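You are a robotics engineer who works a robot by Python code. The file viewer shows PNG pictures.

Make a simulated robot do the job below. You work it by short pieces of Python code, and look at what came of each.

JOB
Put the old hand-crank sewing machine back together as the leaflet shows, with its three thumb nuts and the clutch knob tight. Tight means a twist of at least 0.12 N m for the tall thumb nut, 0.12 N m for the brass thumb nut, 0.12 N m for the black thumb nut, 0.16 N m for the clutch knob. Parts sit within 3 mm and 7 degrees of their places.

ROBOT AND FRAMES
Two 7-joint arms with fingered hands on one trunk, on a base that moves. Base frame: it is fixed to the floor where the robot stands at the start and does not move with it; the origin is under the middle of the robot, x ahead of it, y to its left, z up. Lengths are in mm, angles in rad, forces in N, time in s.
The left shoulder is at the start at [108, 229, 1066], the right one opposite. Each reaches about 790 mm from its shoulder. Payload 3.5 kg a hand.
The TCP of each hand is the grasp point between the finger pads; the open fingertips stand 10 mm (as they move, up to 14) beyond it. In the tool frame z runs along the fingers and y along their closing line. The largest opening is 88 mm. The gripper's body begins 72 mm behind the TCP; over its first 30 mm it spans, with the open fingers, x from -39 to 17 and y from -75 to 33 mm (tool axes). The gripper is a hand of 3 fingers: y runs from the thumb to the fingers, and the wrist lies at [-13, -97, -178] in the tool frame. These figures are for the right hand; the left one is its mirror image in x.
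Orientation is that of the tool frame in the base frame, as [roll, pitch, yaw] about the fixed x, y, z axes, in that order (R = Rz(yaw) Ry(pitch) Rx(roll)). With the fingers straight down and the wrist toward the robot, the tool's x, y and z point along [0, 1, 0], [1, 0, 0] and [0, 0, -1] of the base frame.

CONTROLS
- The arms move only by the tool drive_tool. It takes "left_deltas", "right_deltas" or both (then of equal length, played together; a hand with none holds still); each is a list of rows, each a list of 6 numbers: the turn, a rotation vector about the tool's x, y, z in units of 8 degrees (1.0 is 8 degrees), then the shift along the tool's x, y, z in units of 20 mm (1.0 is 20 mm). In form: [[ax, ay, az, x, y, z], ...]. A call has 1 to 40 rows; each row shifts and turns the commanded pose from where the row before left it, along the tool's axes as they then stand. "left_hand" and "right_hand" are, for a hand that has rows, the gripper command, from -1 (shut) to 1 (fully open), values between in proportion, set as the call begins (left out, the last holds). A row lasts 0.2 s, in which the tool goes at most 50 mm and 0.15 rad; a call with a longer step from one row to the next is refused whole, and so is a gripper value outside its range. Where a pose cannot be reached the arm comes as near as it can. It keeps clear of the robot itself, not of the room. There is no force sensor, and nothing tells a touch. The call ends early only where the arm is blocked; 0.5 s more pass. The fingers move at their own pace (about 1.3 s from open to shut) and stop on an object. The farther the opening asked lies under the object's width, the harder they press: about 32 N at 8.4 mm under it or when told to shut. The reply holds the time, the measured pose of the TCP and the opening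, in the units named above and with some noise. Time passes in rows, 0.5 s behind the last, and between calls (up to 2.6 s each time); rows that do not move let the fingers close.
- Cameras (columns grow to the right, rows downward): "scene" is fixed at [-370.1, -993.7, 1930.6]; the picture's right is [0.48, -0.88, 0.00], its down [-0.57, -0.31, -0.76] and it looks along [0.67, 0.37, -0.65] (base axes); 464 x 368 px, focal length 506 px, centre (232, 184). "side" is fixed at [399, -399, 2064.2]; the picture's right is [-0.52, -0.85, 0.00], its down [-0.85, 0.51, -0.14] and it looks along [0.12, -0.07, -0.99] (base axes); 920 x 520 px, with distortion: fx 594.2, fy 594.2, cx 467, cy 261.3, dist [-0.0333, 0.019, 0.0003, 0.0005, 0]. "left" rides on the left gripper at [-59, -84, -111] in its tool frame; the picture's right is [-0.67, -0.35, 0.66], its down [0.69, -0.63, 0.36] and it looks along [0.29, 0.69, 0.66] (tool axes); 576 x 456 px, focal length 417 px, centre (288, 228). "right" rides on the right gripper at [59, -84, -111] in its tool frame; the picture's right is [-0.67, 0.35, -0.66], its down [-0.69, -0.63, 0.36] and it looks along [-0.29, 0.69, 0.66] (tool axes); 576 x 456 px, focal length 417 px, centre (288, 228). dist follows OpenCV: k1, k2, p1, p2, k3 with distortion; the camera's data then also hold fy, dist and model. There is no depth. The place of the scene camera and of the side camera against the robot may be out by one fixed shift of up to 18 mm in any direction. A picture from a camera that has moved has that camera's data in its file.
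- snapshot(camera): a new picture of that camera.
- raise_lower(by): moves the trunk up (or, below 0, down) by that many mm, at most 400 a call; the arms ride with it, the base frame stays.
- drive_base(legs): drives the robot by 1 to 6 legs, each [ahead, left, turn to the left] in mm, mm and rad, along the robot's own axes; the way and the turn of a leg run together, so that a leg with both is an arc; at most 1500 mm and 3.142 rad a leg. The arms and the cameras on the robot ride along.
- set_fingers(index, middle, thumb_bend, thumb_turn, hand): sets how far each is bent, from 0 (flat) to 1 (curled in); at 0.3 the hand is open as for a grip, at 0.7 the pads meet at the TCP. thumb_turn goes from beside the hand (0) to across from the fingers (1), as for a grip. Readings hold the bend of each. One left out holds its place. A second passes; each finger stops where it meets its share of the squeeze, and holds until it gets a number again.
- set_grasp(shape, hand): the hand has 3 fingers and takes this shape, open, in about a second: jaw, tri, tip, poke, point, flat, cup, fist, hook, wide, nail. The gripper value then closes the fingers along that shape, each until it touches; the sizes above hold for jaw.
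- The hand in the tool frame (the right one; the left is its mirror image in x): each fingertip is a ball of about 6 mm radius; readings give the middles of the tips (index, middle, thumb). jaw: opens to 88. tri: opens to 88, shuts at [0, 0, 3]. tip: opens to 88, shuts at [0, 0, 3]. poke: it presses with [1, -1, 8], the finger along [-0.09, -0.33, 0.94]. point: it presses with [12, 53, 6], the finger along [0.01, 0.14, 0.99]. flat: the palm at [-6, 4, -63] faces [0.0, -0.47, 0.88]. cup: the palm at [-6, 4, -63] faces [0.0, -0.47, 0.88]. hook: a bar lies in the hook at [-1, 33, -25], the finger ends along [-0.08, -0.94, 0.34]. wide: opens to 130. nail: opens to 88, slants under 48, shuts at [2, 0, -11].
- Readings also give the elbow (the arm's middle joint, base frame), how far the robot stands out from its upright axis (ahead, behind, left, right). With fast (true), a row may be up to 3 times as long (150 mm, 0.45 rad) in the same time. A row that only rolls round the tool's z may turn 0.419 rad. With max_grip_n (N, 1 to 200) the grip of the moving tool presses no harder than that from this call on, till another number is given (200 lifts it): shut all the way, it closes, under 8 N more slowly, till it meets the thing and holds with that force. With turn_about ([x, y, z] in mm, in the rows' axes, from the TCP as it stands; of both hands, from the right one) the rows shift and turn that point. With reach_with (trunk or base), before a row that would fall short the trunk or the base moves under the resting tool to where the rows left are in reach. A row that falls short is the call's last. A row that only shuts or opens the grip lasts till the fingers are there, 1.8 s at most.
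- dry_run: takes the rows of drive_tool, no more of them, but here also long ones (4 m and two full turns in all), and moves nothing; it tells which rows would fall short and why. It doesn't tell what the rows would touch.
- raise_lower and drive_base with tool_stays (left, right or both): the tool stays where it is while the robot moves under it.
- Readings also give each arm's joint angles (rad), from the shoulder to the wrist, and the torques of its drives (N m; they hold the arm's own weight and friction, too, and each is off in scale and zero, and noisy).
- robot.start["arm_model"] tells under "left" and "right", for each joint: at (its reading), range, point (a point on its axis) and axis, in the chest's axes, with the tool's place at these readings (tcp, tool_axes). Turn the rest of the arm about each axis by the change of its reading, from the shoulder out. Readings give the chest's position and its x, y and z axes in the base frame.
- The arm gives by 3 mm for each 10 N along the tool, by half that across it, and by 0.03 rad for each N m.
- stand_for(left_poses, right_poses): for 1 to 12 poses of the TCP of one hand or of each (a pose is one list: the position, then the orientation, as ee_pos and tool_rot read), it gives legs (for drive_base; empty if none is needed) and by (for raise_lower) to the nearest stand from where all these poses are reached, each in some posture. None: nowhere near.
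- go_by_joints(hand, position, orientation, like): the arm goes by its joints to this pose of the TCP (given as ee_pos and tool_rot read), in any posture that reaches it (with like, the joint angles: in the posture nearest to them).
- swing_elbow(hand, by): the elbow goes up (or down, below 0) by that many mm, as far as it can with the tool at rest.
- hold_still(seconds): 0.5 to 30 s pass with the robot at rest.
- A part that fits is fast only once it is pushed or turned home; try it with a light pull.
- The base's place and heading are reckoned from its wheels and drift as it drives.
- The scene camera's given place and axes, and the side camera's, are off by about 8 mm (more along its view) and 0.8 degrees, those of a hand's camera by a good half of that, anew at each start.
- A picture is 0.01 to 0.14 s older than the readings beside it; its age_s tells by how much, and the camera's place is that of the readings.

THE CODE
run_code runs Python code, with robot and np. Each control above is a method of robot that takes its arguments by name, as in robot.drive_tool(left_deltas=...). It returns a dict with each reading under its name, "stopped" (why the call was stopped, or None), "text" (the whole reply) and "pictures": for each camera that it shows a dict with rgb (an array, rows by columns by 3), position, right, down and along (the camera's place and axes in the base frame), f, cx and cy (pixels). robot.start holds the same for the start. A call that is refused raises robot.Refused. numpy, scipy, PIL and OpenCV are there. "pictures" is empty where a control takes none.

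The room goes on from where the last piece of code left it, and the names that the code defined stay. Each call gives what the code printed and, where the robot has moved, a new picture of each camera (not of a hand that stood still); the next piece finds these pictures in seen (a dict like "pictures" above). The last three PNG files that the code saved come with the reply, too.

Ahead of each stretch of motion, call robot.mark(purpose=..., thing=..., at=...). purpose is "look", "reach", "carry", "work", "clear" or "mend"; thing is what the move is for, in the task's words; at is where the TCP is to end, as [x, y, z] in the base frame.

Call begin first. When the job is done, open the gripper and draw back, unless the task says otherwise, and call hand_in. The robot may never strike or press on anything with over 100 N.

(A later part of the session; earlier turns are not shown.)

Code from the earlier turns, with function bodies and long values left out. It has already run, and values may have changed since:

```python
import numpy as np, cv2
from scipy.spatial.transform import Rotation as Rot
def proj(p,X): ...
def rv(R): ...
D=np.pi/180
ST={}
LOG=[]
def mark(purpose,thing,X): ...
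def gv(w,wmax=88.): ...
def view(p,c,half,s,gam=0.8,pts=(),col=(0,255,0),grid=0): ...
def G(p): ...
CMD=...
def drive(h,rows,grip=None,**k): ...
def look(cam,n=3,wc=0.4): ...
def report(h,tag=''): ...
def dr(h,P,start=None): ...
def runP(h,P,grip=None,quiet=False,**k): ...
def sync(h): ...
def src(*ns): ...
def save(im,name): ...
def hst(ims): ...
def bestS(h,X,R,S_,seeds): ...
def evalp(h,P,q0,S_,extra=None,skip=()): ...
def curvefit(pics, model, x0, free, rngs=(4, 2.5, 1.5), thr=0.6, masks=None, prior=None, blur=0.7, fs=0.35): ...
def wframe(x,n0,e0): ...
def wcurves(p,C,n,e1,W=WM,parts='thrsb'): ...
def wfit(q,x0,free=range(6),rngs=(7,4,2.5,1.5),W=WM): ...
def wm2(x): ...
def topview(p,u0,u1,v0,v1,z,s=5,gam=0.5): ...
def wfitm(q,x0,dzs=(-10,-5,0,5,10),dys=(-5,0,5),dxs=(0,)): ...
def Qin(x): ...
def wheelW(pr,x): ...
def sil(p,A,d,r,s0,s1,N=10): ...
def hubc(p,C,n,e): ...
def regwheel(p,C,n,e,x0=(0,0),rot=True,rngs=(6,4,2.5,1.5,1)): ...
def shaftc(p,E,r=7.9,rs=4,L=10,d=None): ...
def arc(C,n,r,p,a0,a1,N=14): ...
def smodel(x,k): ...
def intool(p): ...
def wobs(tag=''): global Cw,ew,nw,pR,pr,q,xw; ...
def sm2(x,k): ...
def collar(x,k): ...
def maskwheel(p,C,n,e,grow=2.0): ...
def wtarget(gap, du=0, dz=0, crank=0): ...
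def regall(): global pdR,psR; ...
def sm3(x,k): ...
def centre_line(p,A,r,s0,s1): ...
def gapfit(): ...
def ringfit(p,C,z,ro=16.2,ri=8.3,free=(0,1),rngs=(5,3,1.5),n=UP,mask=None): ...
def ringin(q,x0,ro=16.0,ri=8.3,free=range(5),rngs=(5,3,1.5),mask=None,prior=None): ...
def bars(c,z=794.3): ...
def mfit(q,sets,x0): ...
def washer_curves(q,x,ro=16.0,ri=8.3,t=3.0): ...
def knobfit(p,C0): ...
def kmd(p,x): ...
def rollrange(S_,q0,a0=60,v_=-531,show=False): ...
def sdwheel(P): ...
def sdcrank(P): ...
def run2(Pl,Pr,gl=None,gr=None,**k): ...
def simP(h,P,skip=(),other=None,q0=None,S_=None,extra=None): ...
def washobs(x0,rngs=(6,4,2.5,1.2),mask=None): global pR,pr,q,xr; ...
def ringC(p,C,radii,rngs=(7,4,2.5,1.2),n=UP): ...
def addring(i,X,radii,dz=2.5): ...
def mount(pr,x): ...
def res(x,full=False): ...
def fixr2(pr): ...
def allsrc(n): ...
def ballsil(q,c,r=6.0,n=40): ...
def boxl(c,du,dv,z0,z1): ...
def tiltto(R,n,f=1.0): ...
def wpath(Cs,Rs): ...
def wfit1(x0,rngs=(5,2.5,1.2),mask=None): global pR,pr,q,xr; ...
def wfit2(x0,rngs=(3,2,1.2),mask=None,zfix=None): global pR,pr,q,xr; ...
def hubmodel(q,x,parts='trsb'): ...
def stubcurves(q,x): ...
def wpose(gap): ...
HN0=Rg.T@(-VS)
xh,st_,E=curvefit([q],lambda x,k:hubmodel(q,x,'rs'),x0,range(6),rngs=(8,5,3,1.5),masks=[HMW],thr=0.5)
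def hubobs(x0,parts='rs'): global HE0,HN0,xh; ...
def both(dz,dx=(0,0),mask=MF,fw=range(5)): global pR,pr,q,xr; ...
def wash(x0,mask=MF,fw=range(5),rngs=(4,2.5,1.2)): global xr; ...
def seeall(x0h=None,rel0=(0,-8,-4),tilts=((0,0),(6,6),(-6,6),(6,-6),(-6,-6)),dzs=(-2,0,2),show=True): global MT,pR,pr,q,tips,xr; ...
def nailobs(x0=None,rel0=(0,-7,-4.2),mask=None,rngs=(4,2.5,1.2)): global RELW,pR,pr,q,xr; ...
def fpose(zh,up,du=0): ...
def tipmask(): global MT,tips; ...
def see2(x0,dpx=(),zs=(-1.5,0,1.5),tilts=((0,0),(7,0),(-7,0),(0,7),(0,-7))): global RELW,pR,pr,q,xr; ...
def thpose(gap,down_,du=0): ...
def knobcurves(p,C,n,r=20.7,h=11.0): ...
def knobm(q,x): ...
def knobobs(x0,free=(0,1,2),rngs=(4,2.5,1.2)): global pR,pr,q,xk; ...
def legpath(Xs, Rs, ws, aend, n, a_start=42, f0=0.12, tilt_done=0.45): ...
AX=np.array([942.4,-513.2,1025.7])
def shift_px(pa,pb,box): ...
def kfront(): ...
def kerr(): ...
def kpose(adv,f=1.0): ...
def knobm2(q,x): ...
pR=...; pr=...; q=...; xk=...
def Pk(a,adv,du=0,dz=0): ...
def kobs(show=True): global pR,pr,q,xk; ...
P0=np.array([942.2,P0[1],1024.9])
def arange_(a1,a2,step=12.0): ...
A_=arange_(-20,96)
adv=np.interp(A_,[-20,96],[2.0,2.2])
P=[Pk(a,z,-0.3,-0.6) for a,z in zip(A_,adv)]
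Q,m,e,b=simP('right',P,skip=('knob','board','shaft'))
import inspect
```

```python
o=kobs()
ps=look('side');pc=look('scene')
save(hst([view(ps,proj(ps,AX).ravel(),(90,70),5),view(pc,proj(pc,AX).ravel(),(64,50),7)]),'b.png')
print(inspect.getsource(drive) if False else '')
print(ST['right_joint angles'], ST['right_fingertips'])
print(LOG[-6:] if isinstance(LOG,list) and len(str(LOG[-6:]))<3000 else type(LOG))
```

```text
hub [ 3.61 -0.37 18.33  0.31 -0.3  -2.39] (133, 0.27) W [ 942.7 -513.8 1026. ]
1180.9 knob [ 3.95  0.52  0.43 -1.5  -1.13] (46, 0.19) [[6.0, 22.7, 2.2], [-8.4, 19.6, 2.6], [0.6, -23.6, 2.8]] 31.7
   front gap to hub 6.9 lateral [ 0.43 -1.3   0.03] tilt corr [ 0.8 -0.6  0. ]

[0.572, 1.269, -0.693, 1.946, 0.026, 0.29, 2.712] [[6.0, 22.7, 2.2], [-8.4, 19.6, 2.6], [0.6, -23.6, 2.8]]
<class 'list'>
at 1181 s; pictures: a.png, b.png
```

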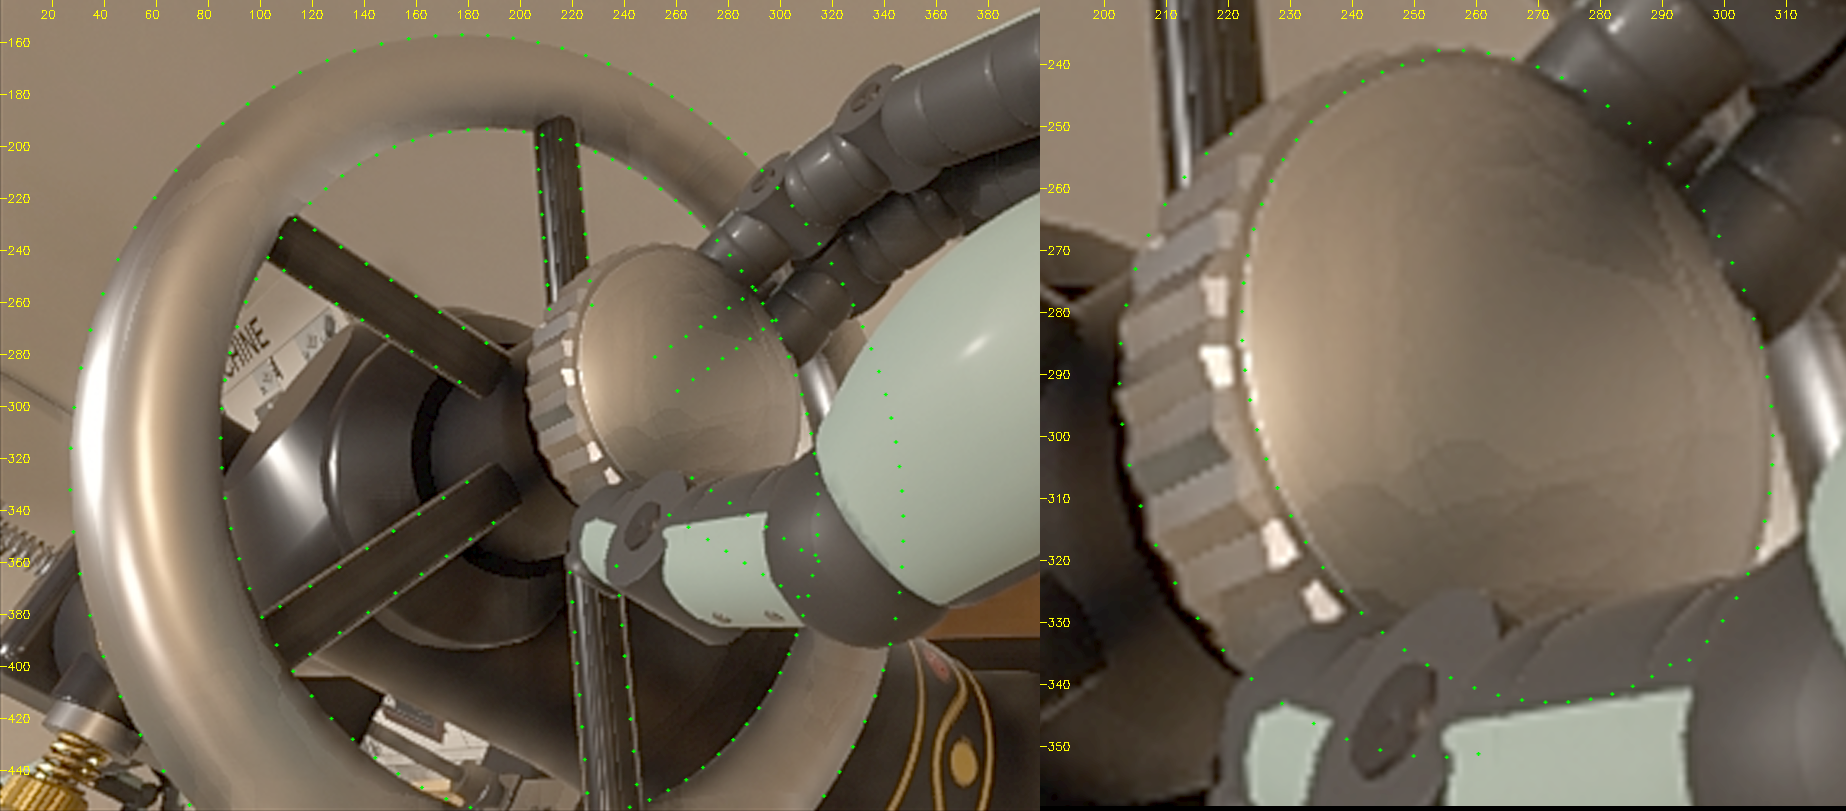

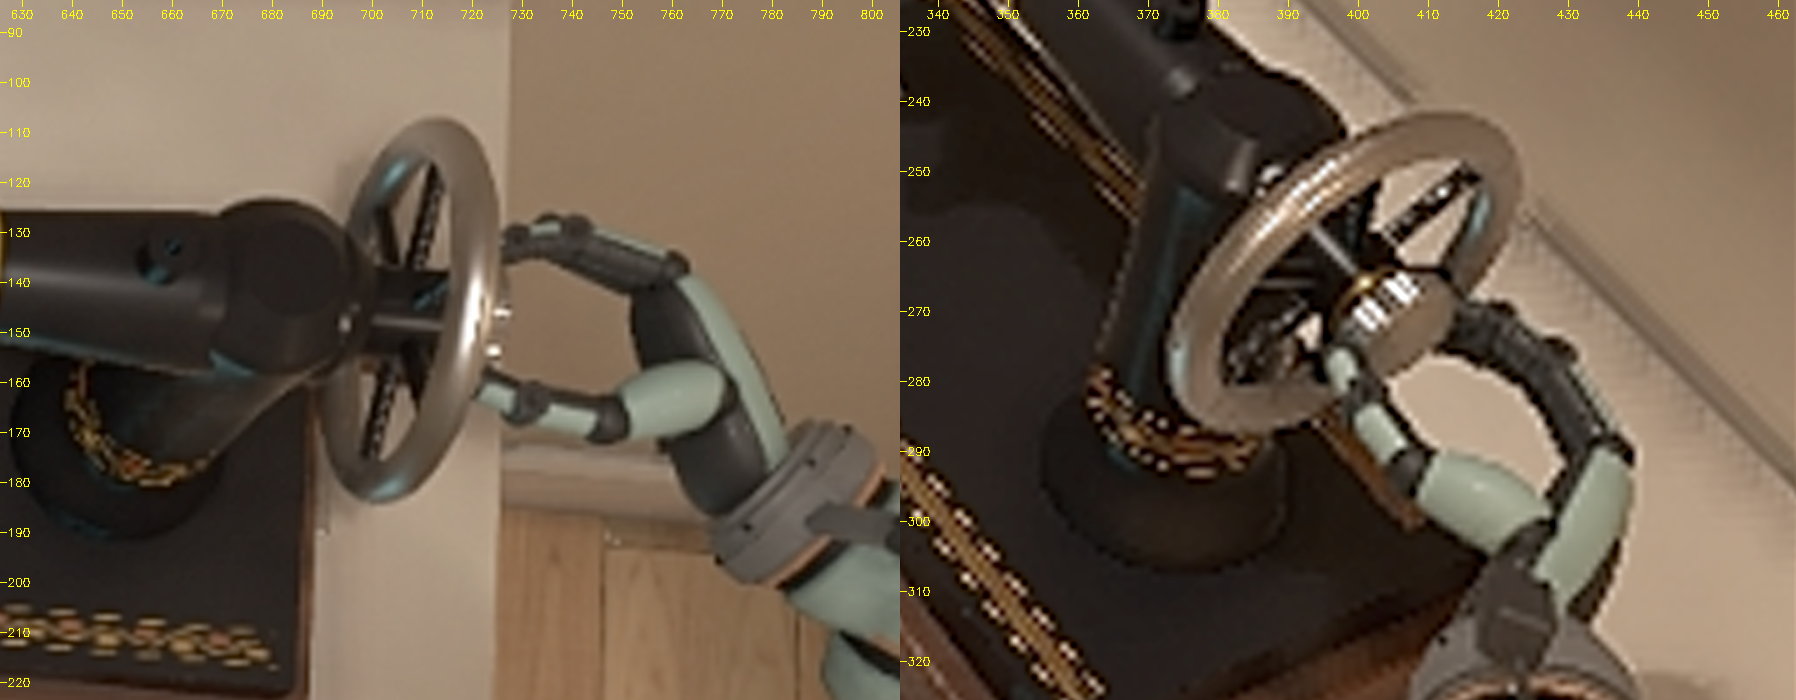

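```python
mark('work','clutch knob',CMD['right'][0])
r=drive('right',[[0]*6],gv(48),max_grip_n=16); report('right'); print(sync('right'))
o=kobs()
```

```text
right t 1182.2 cmd [ 941.6 -531.  1022.8] rd [-0.3 -0.3 -0.2] G [-0.6 -1.   1. ] rot [ 0.1 -0.1 -0.3] w 48.8 tq [8.1, 8.29, 5.99, 2.01, 0.12, 0.27, -0.03]
(array([-0.1, -0.7,  0.4]), array([-0. ,  0.1,  0. ]))
hub [ 2.44  1.76 18.67  0.24 -0.17 -2.41] (134, 0.21) W [ 943.1 -513.1 1025.9]
1182.2 knob [ 3.37  2.45  1.67 -4.94 -4.36] (55, 0.33) [[6.7, 30.1, 4.1], [-8.5, 29.9, 3.1], [-0.1, -30.9, 3.6]] 48.8
   front gap to hub 6.1 lateral [ 0.41 -1.76  0.04] tilt corr [4.1 2.9 0.1]
at 1182 s; pictures: scene, right, side, a.png
```

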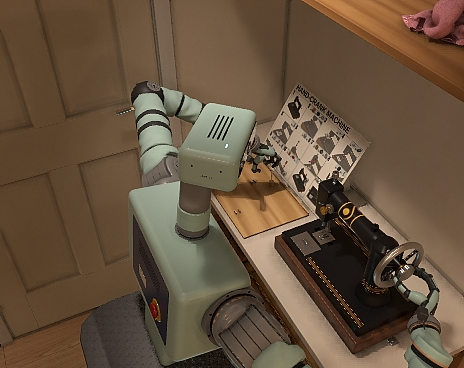

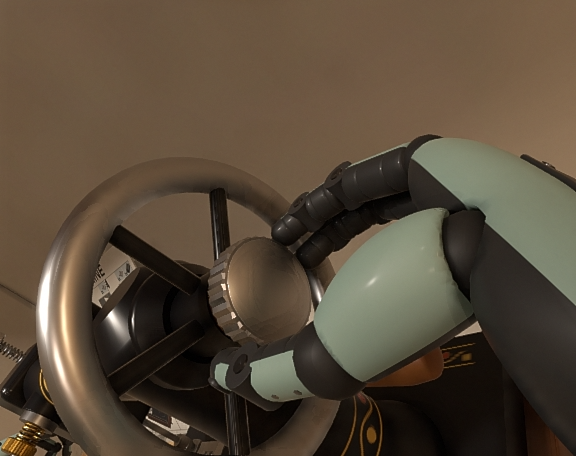

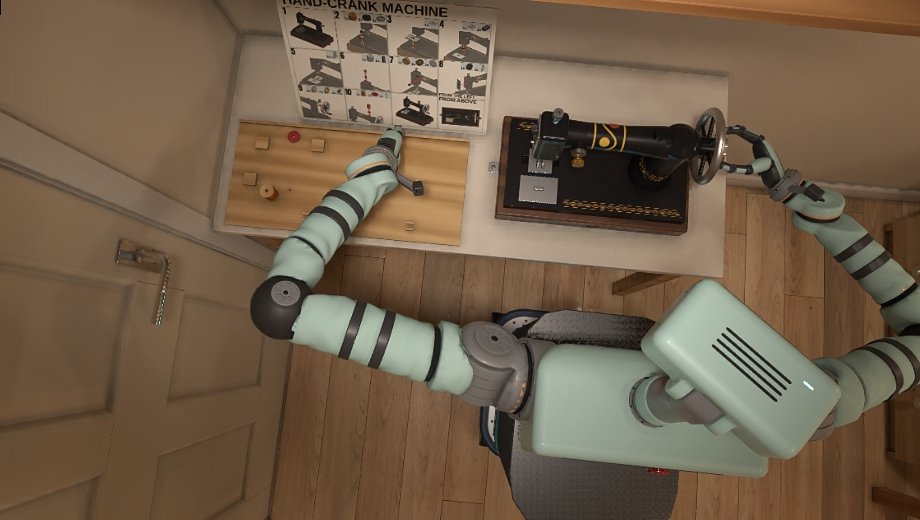

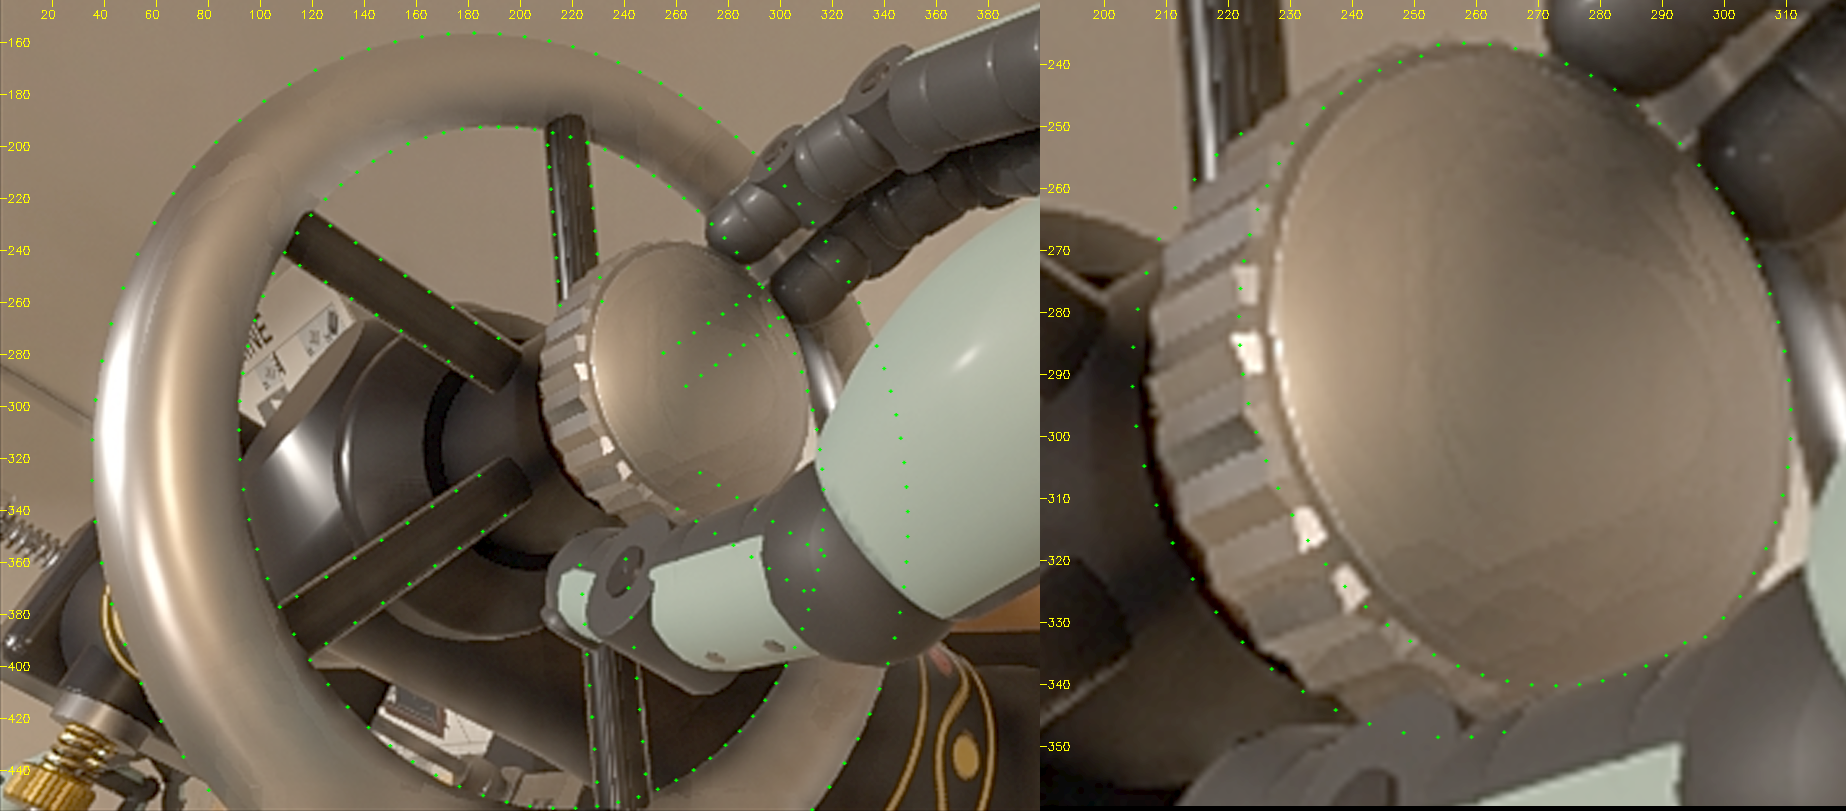

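```python
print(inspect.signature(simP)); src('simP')
def backP(a1,a2,adv1,adv2,du=0.1,dz=0.2,step=22):
    A=arange_(a1,a2,step); return [Pk(a,adv1+(adv2-adv1)*(a-a1)/(a2-a1),du,dz) for a in A]
Pb=backP(96,-255,2.2,4.6)
out=simP('right',Pb,skip=('knob',))
print(len(Pb),out[1],out[2],out[3])
print(dr('right',Pb)['text'][:300])
```

```text
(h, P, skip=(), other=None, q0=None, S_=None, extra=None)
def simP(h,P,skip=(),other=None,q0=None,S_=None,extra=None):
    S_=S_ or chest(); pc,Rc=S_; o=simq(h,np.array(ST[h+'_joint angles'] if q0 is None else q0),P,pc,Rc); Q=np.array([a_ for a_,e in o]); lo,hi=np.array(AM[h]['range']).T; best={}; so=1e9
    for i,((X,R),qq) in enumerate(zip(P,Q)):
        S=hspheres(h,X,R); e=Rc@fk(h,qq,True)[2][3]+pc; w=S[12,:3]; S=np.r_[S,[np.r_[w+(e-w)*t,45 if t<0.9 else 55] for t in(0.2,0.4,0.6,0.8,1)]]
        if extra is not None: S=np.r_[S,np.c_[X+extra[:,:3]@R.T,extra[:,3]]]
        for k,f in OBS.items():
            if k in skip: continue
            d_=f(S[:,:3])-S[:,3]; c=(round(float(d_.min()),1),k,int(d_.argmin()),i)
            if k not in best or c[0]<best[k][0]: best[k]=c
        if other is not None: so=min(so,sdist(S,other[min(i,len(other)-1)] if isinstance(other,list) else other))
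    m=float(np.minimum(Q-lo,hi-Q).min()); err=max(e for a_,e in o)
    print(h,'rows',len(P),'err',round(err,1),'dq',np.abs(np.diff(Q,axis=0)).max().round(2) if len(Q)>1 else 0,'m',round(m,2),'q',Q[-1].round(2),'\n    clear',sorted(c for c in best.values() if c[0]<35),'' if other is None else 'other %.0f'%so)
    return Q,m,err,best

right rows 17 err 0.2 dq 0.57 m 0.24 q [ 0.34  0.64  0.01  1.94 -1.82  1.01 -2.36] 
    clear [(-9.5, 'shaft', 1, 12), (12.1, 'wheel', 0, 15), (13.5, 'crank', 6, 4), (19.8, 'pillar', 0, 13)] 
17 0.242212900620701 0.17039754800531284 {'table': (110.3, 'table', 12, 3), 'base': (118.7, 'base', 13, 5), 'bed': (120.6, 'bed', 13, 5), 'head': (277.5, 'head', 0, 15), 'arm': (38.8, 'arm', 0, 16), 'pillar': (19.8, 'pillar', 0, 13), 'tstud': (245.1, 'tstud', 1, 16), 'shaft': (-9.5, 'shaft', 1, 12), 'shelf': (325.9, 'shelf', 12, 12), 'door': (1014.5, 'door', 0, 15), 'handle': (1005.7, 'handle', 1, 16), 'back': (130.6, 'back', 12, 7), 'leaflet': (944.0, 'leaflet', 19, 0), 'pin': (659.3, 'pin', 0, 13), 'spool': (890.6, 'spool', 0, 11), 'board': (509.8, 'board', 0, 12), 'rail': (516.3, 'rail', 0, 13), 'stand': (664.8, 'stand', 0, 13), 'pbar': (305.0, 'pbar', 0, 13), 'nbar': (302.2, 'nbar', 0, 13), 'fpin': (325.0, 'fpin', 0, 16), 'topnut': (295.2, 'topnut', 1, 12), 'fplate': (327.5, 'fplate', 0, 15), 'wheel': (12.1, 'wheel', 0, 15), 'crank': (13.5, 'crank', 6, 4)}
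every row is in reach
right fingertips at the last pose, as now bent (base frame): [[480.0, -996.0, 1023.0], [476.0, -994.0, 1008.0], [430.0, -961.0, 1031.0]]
at 1182 s; pictures: scene, side
```

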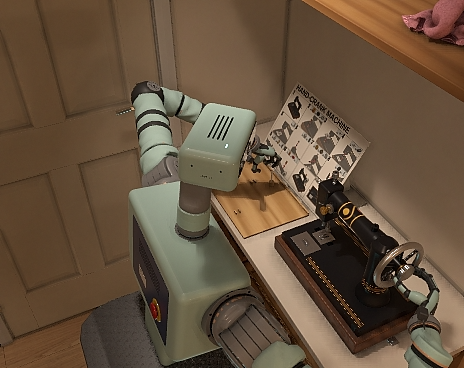

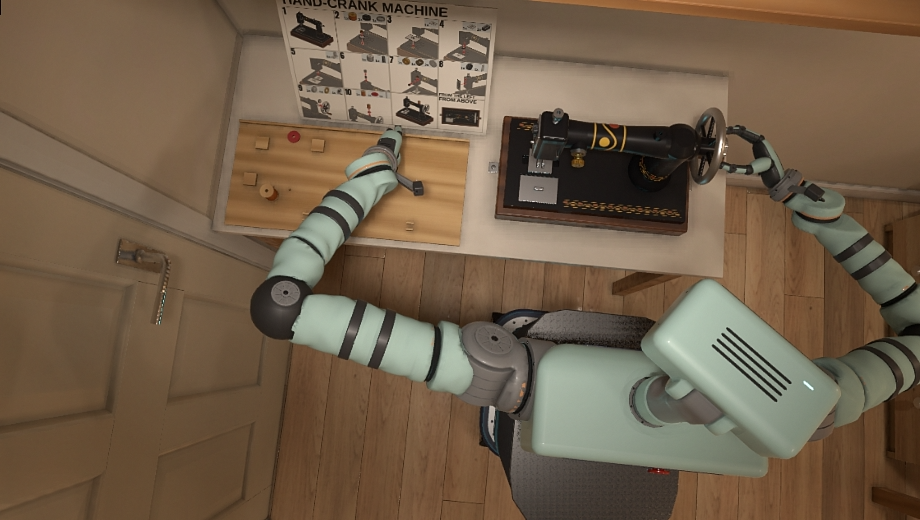

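```python
def backP(a1,a2,adv1,adv2,du=0.1,dz=0.2,step=19,out=6.0):
    A=arange_(a1,a2,step); A=np.r_[A[:-1],(A[-2]+2*A[-1])/3,A[-1]]; n=len(A); w=np.ones(n); w[0]=0.5; w[-4:]=[0.85,0.55,0.2,0]
    return [Pk(a,adv1+(adv2-adv1)*(i+1)/n-out*w[i],du,dz) for i,a in enumerate(A)]
Pb=backP(96,-255,2.2,4.4)
out=simP('right',Pb,skip=('knob','shaft'))
mark('work','clutch knob',Pb[-1][0])
runP('right',Pb,fast=True)
o=kobs()
```

```text
right rows 21 err 0.2 dq 0.48 m 0.2 q [ 0.34  0.63  0.02  1.94 -1.83  1.03 -2.37] 
    clear [(12.3, 'wheel', 0, 20), (16.9, 'crank', 2, 15), (20.6, 'pillar', 0, 20)] 
right t 1186.9 cmd [ 941.8 -528.8 1023.6] rd [-1.1  0.4  0.5] G [0.3 0.2 0.7] rot [-0.   0.  -0.1] w 48.8 tq [7.14, 6.54, 3.81, 4.26, 0.23, -0.31, -0.02]
     q [ 0.34  0.66  0.    1.96 -1.81  0.99 -2.33]
hub [ 1.82  1.89 14.65  0.2  -0.24 -2.45] (124, 0.26) W [ 943.8 -514.  1025.6]
1186.9 knob [ 4.57  0.73 -1.39  0.42  1.67] (47, 0.42) [[6.7, 30.1, 4.1], [-8.5, 29.9, 3.1], [-0.1, -30.9, 3.6]] 48.8
   front gap to hub 5.1 lateral [-2.6   1.06 -0.09] tilt corr [-1.4 -3.2  0. ]
at 1187 s; pictures: scene, right, side, a.png
```

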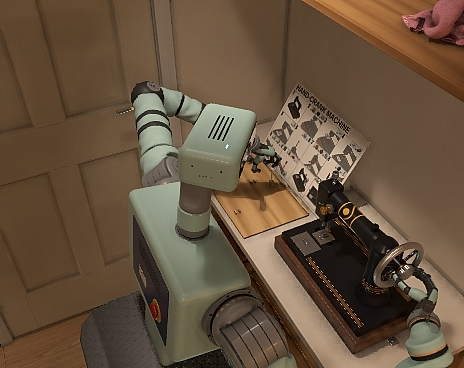

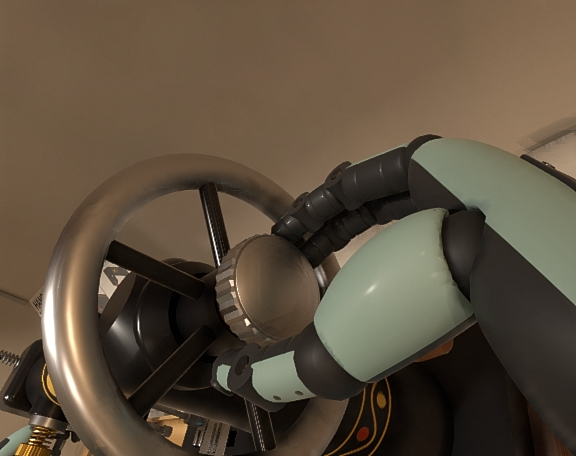

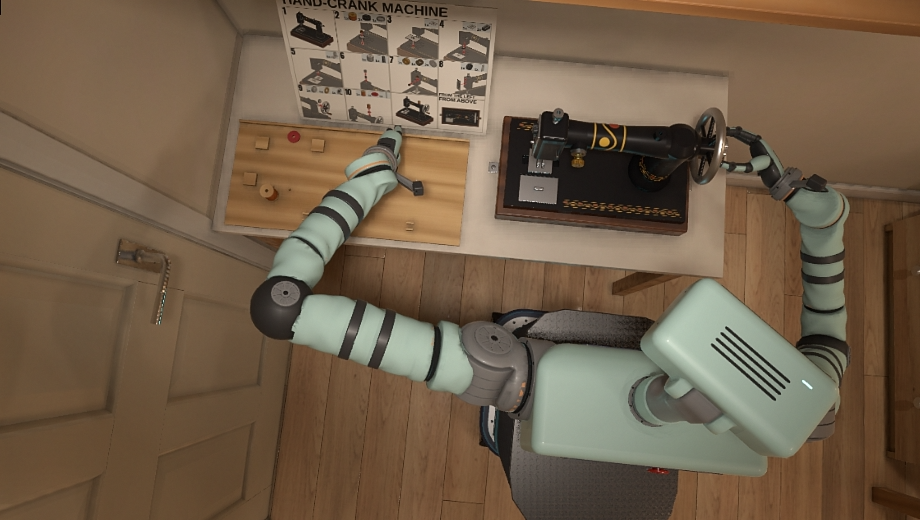

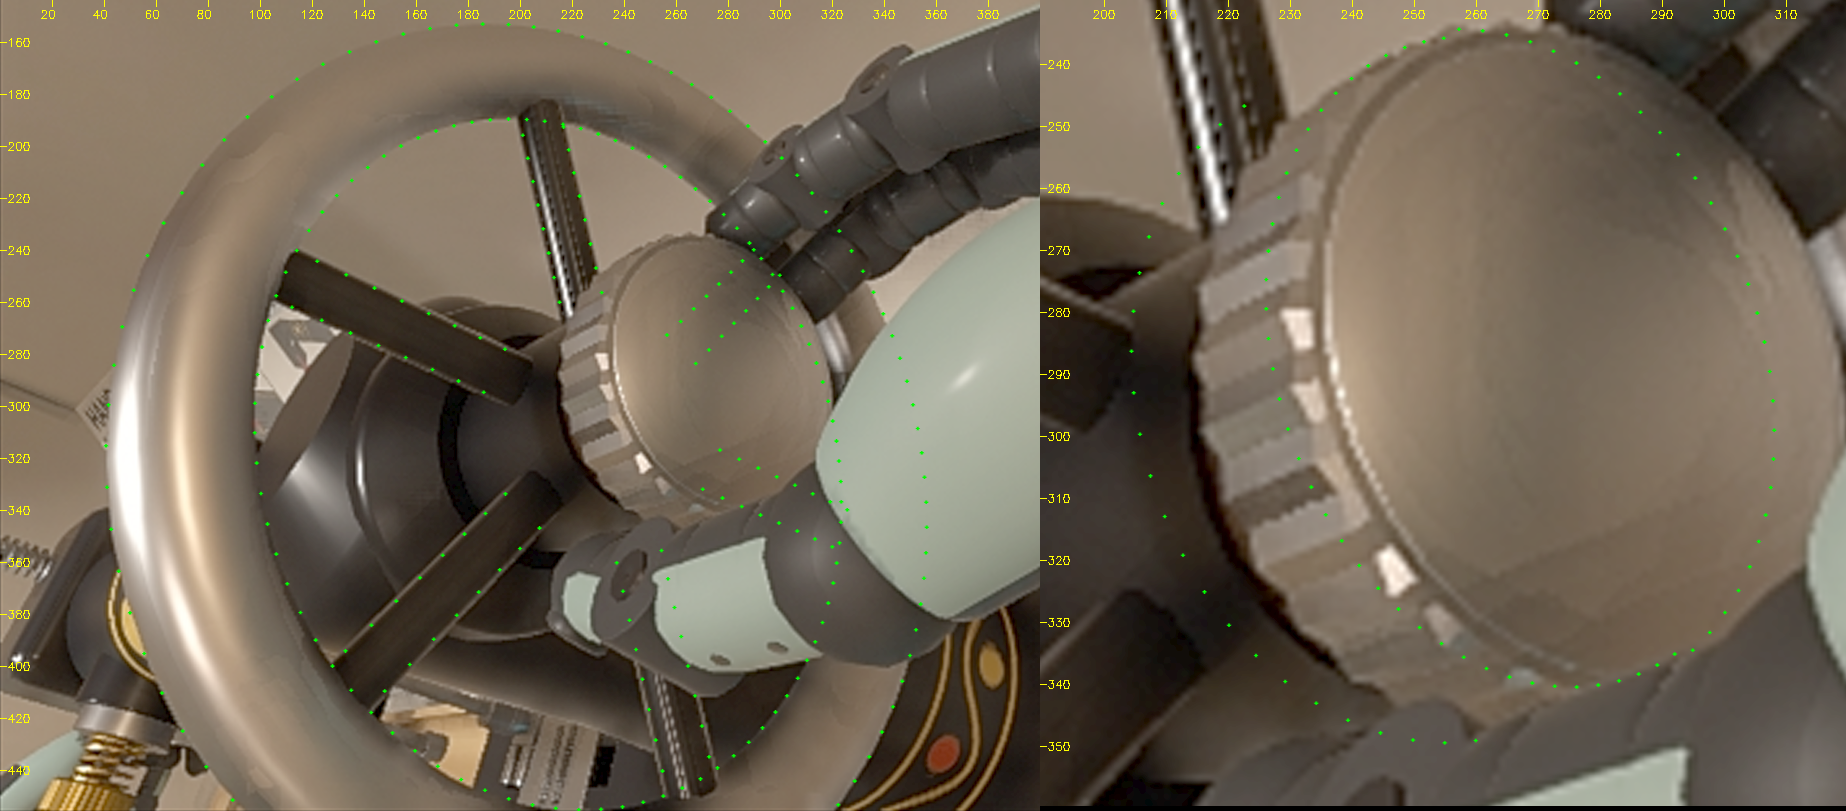

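```python
def kgap(g0=7.0,show=True,new=True):
    global pr,pR,q,xk
    if new:
        pr=look('right'); pR=fixr2(pr); q=intool(pR); tipmask()
        hubobs(np.r_[pR['Rg'].T@(AX+np.array([0.7,-0.4,0.1])-pR['Xg']),0.3,-0.2,-2.4])
    nH=Rot.from_rotvec(xh[3:]*D).as_matrix()@HN0; A=xh[:3]
    tl=rv(tiltto(np.array([0,0,-1.]),nH))/D if False else np.cross([0,0,-1.],nH)/D
    best=None
    for g in (g0-2,g0,g0+2):
        x0=np.r_[A+nH*(g+11),tl[:2],19.46,20.84,11.]
        x,st_,E=curvefit([q],lambda x,k:knobm(q,x),x0,range(3),rngs=(3,1.8,1.2),masks=[MT],thr=0.3,prior=[1,1,2])
        s=st_[0]/(0.15+st_[1])
        if best is None or s>best[0]: best=(s,x,st_)
    xk=best[1]; e=xk[:3]-A; gap=e@nH-11; lat=e-nH*(e@nH)
    # gap along the view ray with the lateral offset forced to nil
    cam=np.array(q['position']); d_=xk[:3]-cam; d_/=np.linalg.norm(d_)
    M=np.c_[nH,-d_]; t_=np.linalg.lstsq(M,cam-A,rcond=None)[0]
    print(ST['clock'],'knob',xk[:3].round(2),best[2],'gap %.2f'%gap,'lat',lat.round(2),'gap(ray) %.2f'%(t_[0]-11),ST['right_fingertips'],ST['right_width'])
    if show: save(hst([view(q,(200,300),(200,156),2.6,gam=0.6,pts=[np.concatenate(hubmodel(q,xh,'rs'))]),view(q,(265,295),(65,65),6.2,gam=0.6,pts=[np.concatenate(knobm(q,xk))])]),'a.png')
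    return gap
kgap()
```

```text
hub [ 1.82  1.89 14.66  0.12 -0.31 -2.46] (126, 0.26) W [ 943.8 -514.  1025.6]
1186.9 knob [ 1.99  2.23 -3.7 ] (50, 0.17) gap 7.35 lat [-0.34  0.66 -0.02] gap(ray) 8.16 [[6.7, 30.1, 4.1], [-8.5, 29.9, 3.1], [-0.1, -30.9, 3.6]] 48.8
at 1187 s; pictures: a.png
```

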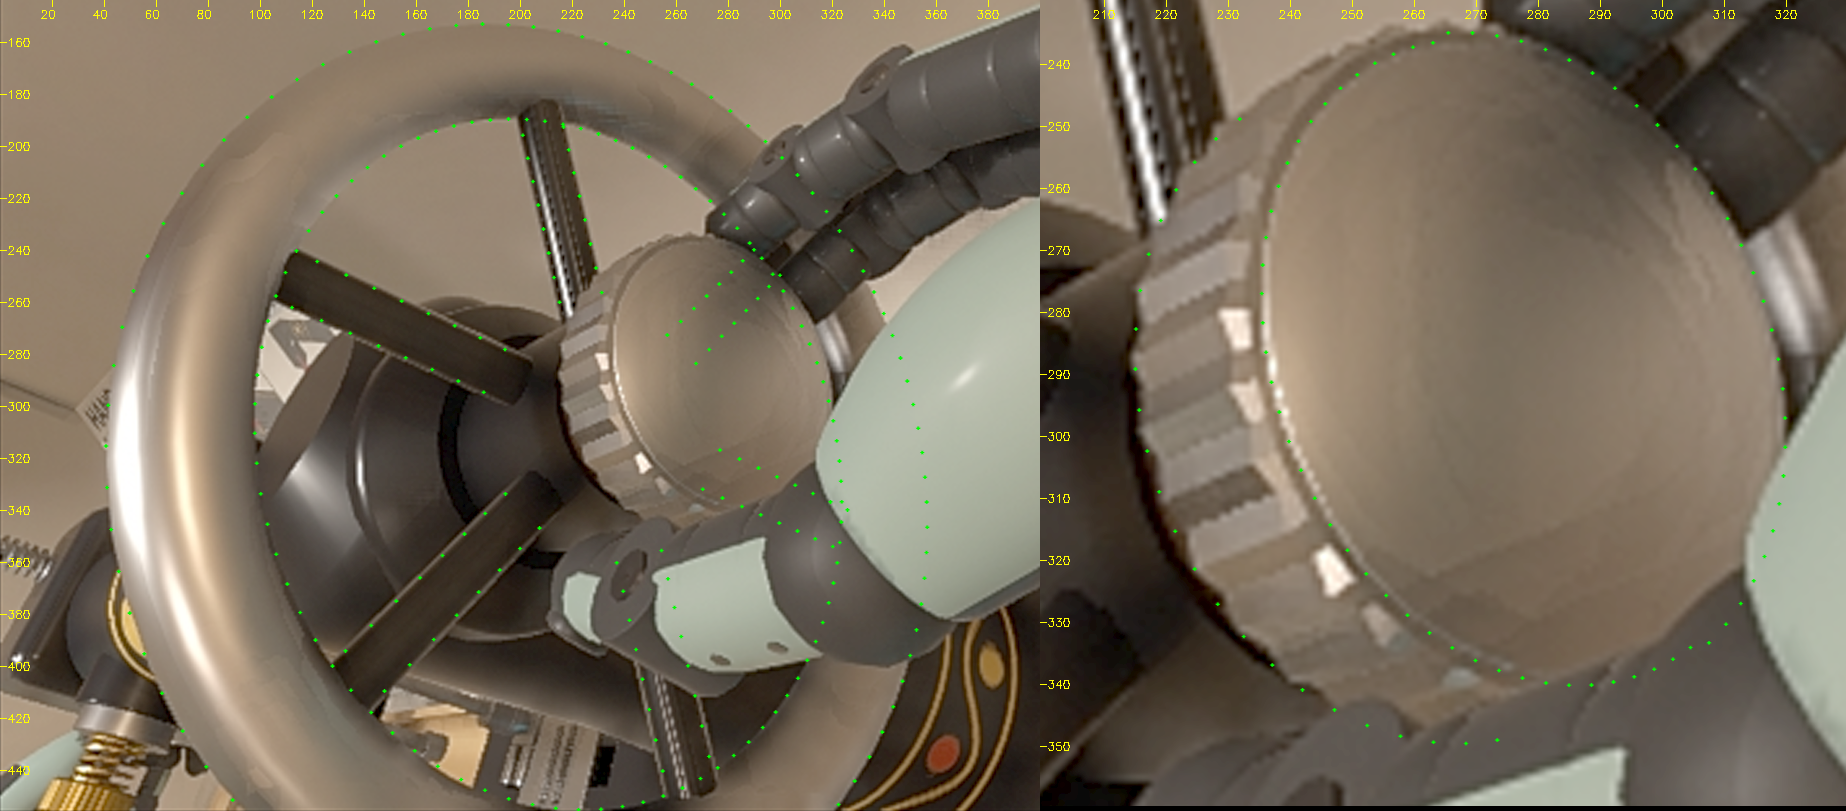

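```python
def fwdP(a1,a2,adv1,du=0.5,dz=0.2,step=13.0):
    return [Pk(a,adv1+(a-a1)/360,du,dz) for a in arange_(a1,a2,step)]
Ps=[CMD['right']]+fwdP(-255,96,4.2)
out=simP('right',Ps,skip=('knob','shaft'))
mark('work','clutch knob',Ps[-1][0])
runP('right',Ps,grip=-1,fast=True,max_grip_n=14)
kgap(6.4)
```

```text
right rows 29 err 0.2 dq 0.34 m 0.26 q [ 0.6   1.27 -0.72  1.93  0.04  0.3   2.71] 
    clear [(11.5, 'wheel', 0, 26), (12.0, 'crank', 6, 20), (19.1, 'pillar', 0, 20)] 
right t 1193.9 cmd [ 942.4 -528.1 1023.6] rd [-0.7 -0.1 -0.4] G [ 0.7  1.1 -0.7] rot [0.  0.1 0. ] w 32.7 tq [9.6, 9.44, 7.63, 1.91, 0.57, 0.48, 0.2]
     q [ 0.58  1.26 -0.69  1.95 -0.04  0.28  2.78]
hub [ 2.59  0.7  14.32  0.19 -0.15 -2.53] (129, 0.21) W [ 943.2 -513.5 1026.1]
1193.9 knob [ 2.76  1.31 -2.57] (43, 0.12) gap 5.87 lat [-0.25  0.92 -0.02] gap(ray) 6.88 [[7.8, 24.2, 3.3], [-6.7, 21.8, 2.8], [0.2, -23.0, 2.0]] 32.7
at 1194 s; pictures: scene, right, side, a.png
```

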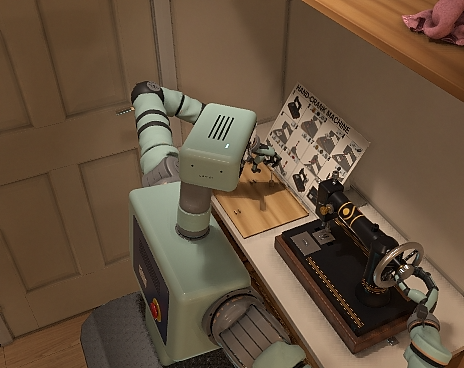

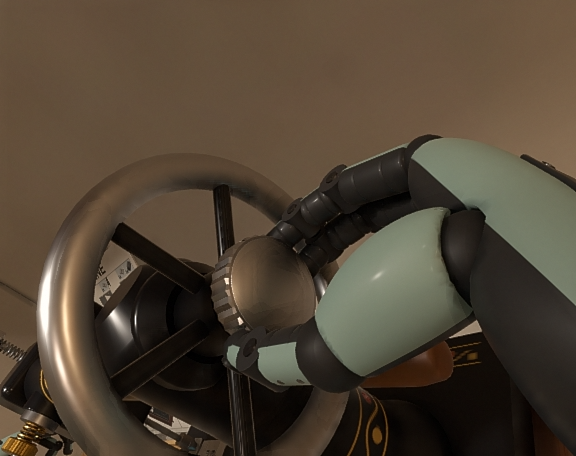

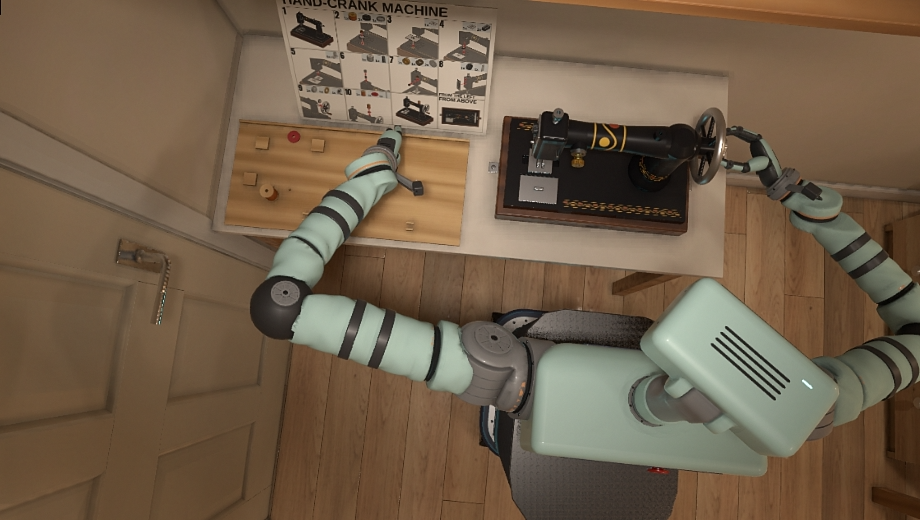

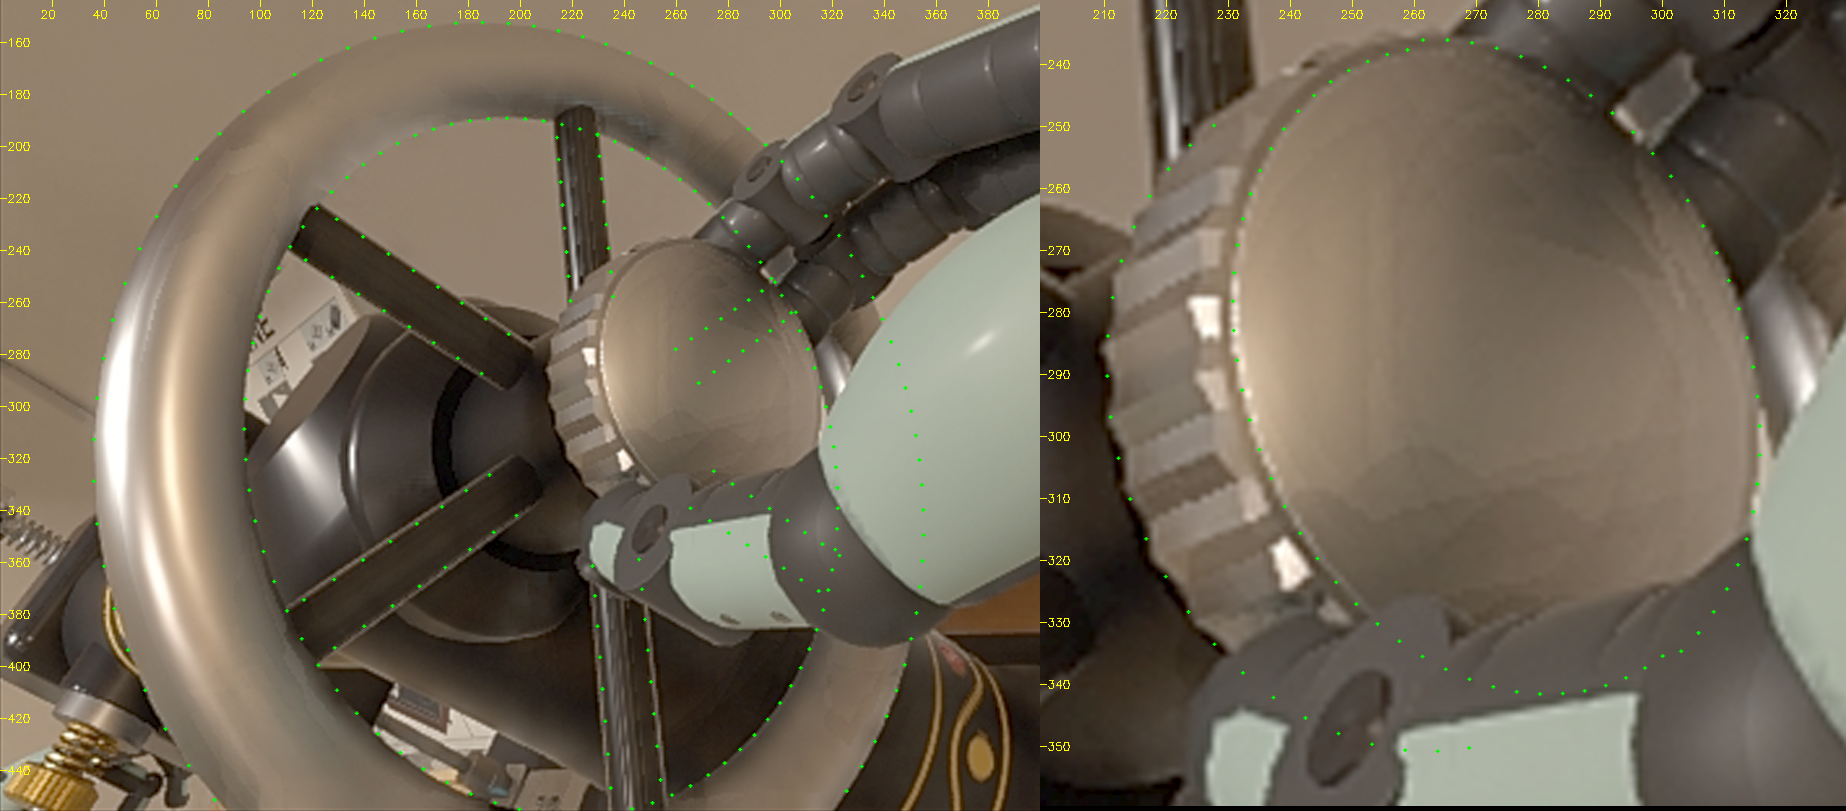

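```python
def kcycle(adv_end,adv_next,F_=14,a_end=96,g=5.0,a_from=96):
    Pb=[CMD['right']]+backP(a_from,-255,adv_end,adv_next,du=0.5,step=20,out=4.0)
    mark('work','clutch knob',Pb[-1][0])
    r=runP('right',Pb,grip=gv(48),fast=True,quiet=True)
    if r['stopped']: print('STOP',r['stopped']); return
    print(sync('right')); kgap(g+1.2,show=False)
    Ps=[CMD['right']]+fwdP(-255,a_end,adv_next+0.1)
    mark('work','clutch knob',Ps[-1][0])
    r=runP('right',Ps,grip=-1,fast=True,max_grip_n=F_); print(r['stopped'])
    kgap(g)
kcycle(5.2,5.1,g=4.8)
```

```text
(array([-0.3, -1.1, -0.9]), array([-0. , -0.2, -0. ]))
hub [ 2.87  0.99 15.09  0.25 -0.13 -2.49] (124, 0.26) W [ 943.3 -514.  1026.1]
1199.3 knob [ 2.99  1.98 -1.42] (63, 0.23) gap 5.49 lat [-0.3   1.23 -0.03] gap(ray) 6.83 [[7.2, 29.6, 3.1], [-7.7, 30.2, 3.1], [0.5, -31.2, 4.0]] 48.8
right t 1206.3 cmd [ 942.4 -527.1 1023.6] rd [ 1.3 -0.8 -2. ] G [ 0.9 -1.  -0.2] rot [-0.   0.  -0.1] w 33.5 tq [10.23, 8.76, 8.45, 2.52, 0.65, 0.57, 0.19]
     q [ 0.58  1.26 -0.69  1.95 -0.04  0.28  2.78]
None
hub [ 3.16  0.09 13.77  0.33 -0.13 -2.41] (132, 0.25) W [ 943.4 -513.9 1026.4]
1206.3 knob [ 3.36  0.81 -1.83] (45, 0.2) gap 4.59 lat [-0.17  0.94 -0.02] gap(ray) 5.58 [[6.5, 23.6, 2.9], [-7.2, 21.5, 3.4], [0.5, -23.7, 2.6]] 33.5
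at 1206 s; pictures: scene, side, a.png
```

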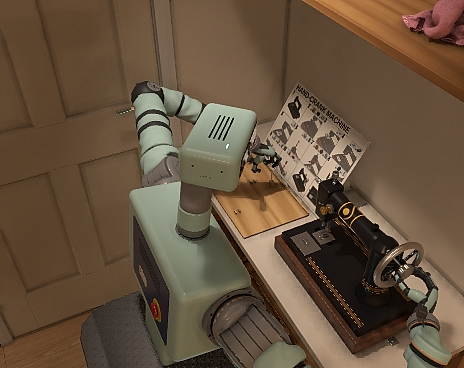

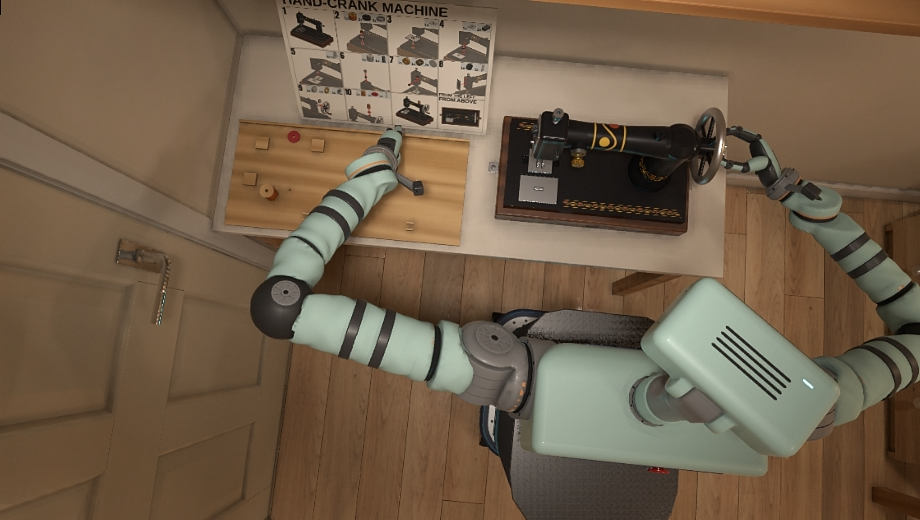

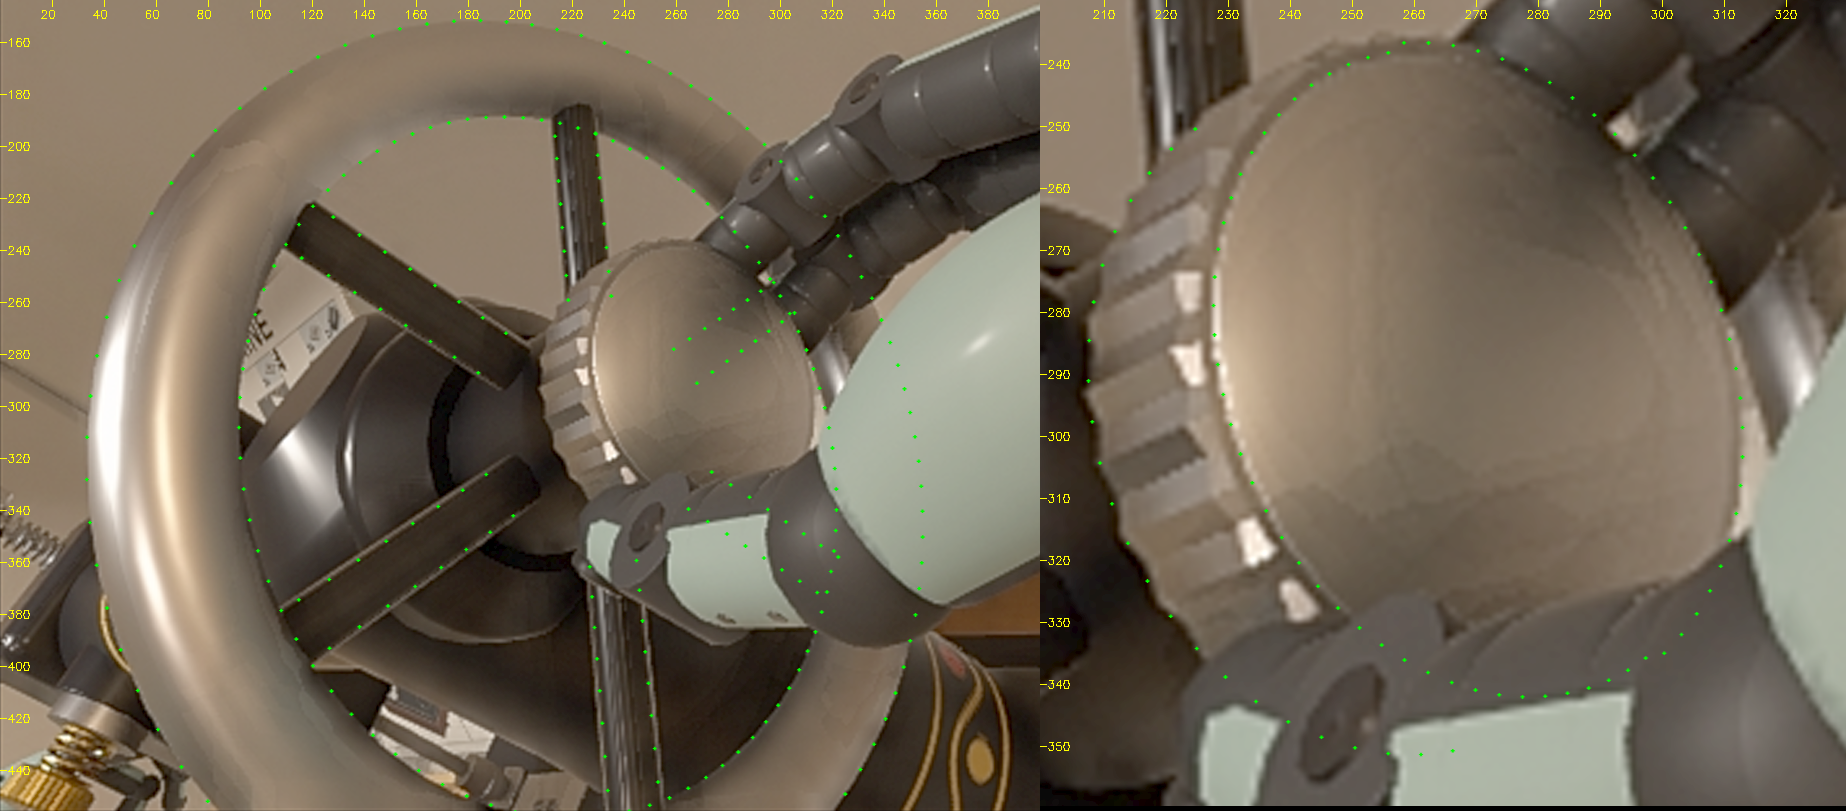

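```python
kcycle(6.2,6.8,g=3.6)
print([round(x,2) for x in ST['right_joint torques']])
```

```text
(array([-0.7, -1.4, -0.1]), array([-0. , -0.1, -0. ]))
hub [ 1.95  2.45 14.15  0.28 -0.14 -2.38] (138, 0.27) W [ 944.  -514.  1025.5]
1211.7 knob [ 1.98  3.08 -1.64] (62, 0.26) gap 4.78 lat [-0.29  0.85 -0.02] gap(ray) 5.73 [[8.2, 30.3, 3.2], [-6.6, 30.0, 2.9], [-0.2, -30.7, 2.5]] 47.9
right t 1218.3 cmd [ 942.4 -525.4 1023.6] rd [ 0.7 -0.8  0.4] G [ 0.  -0.9 -1. ] rot [ 0.2  0.1 -0.3] w 32.2 tq [11.06, 8.9, 8.27, 2.72, 0.58, 0.9, 0.2]
     q [ 0.59  1.26 -0.7   1.96  0.01  0.27  2.74]
None
hub [ 2.48  0.35 12.47  0.22 -0.21 -2.51] (131, 0.19) W [ 943.2 -513.5 1026.1]
1218.3 knob [ 2.62  1.19 -1.85] (47, 0.19) gap 3.31 lat [-0.26  1.05 -0.02] gap(ray) 4.46 [[6.8, 22.9, 2.9], [-7.9, 22.4, 4.0], [0.3, -23.1, 2.2]] 32.2
[11.06, 8.9, 8.27, 2.72, 0.58, 0.9, 0.2]
at 1218 s; pictures: scene, side, a.png
```

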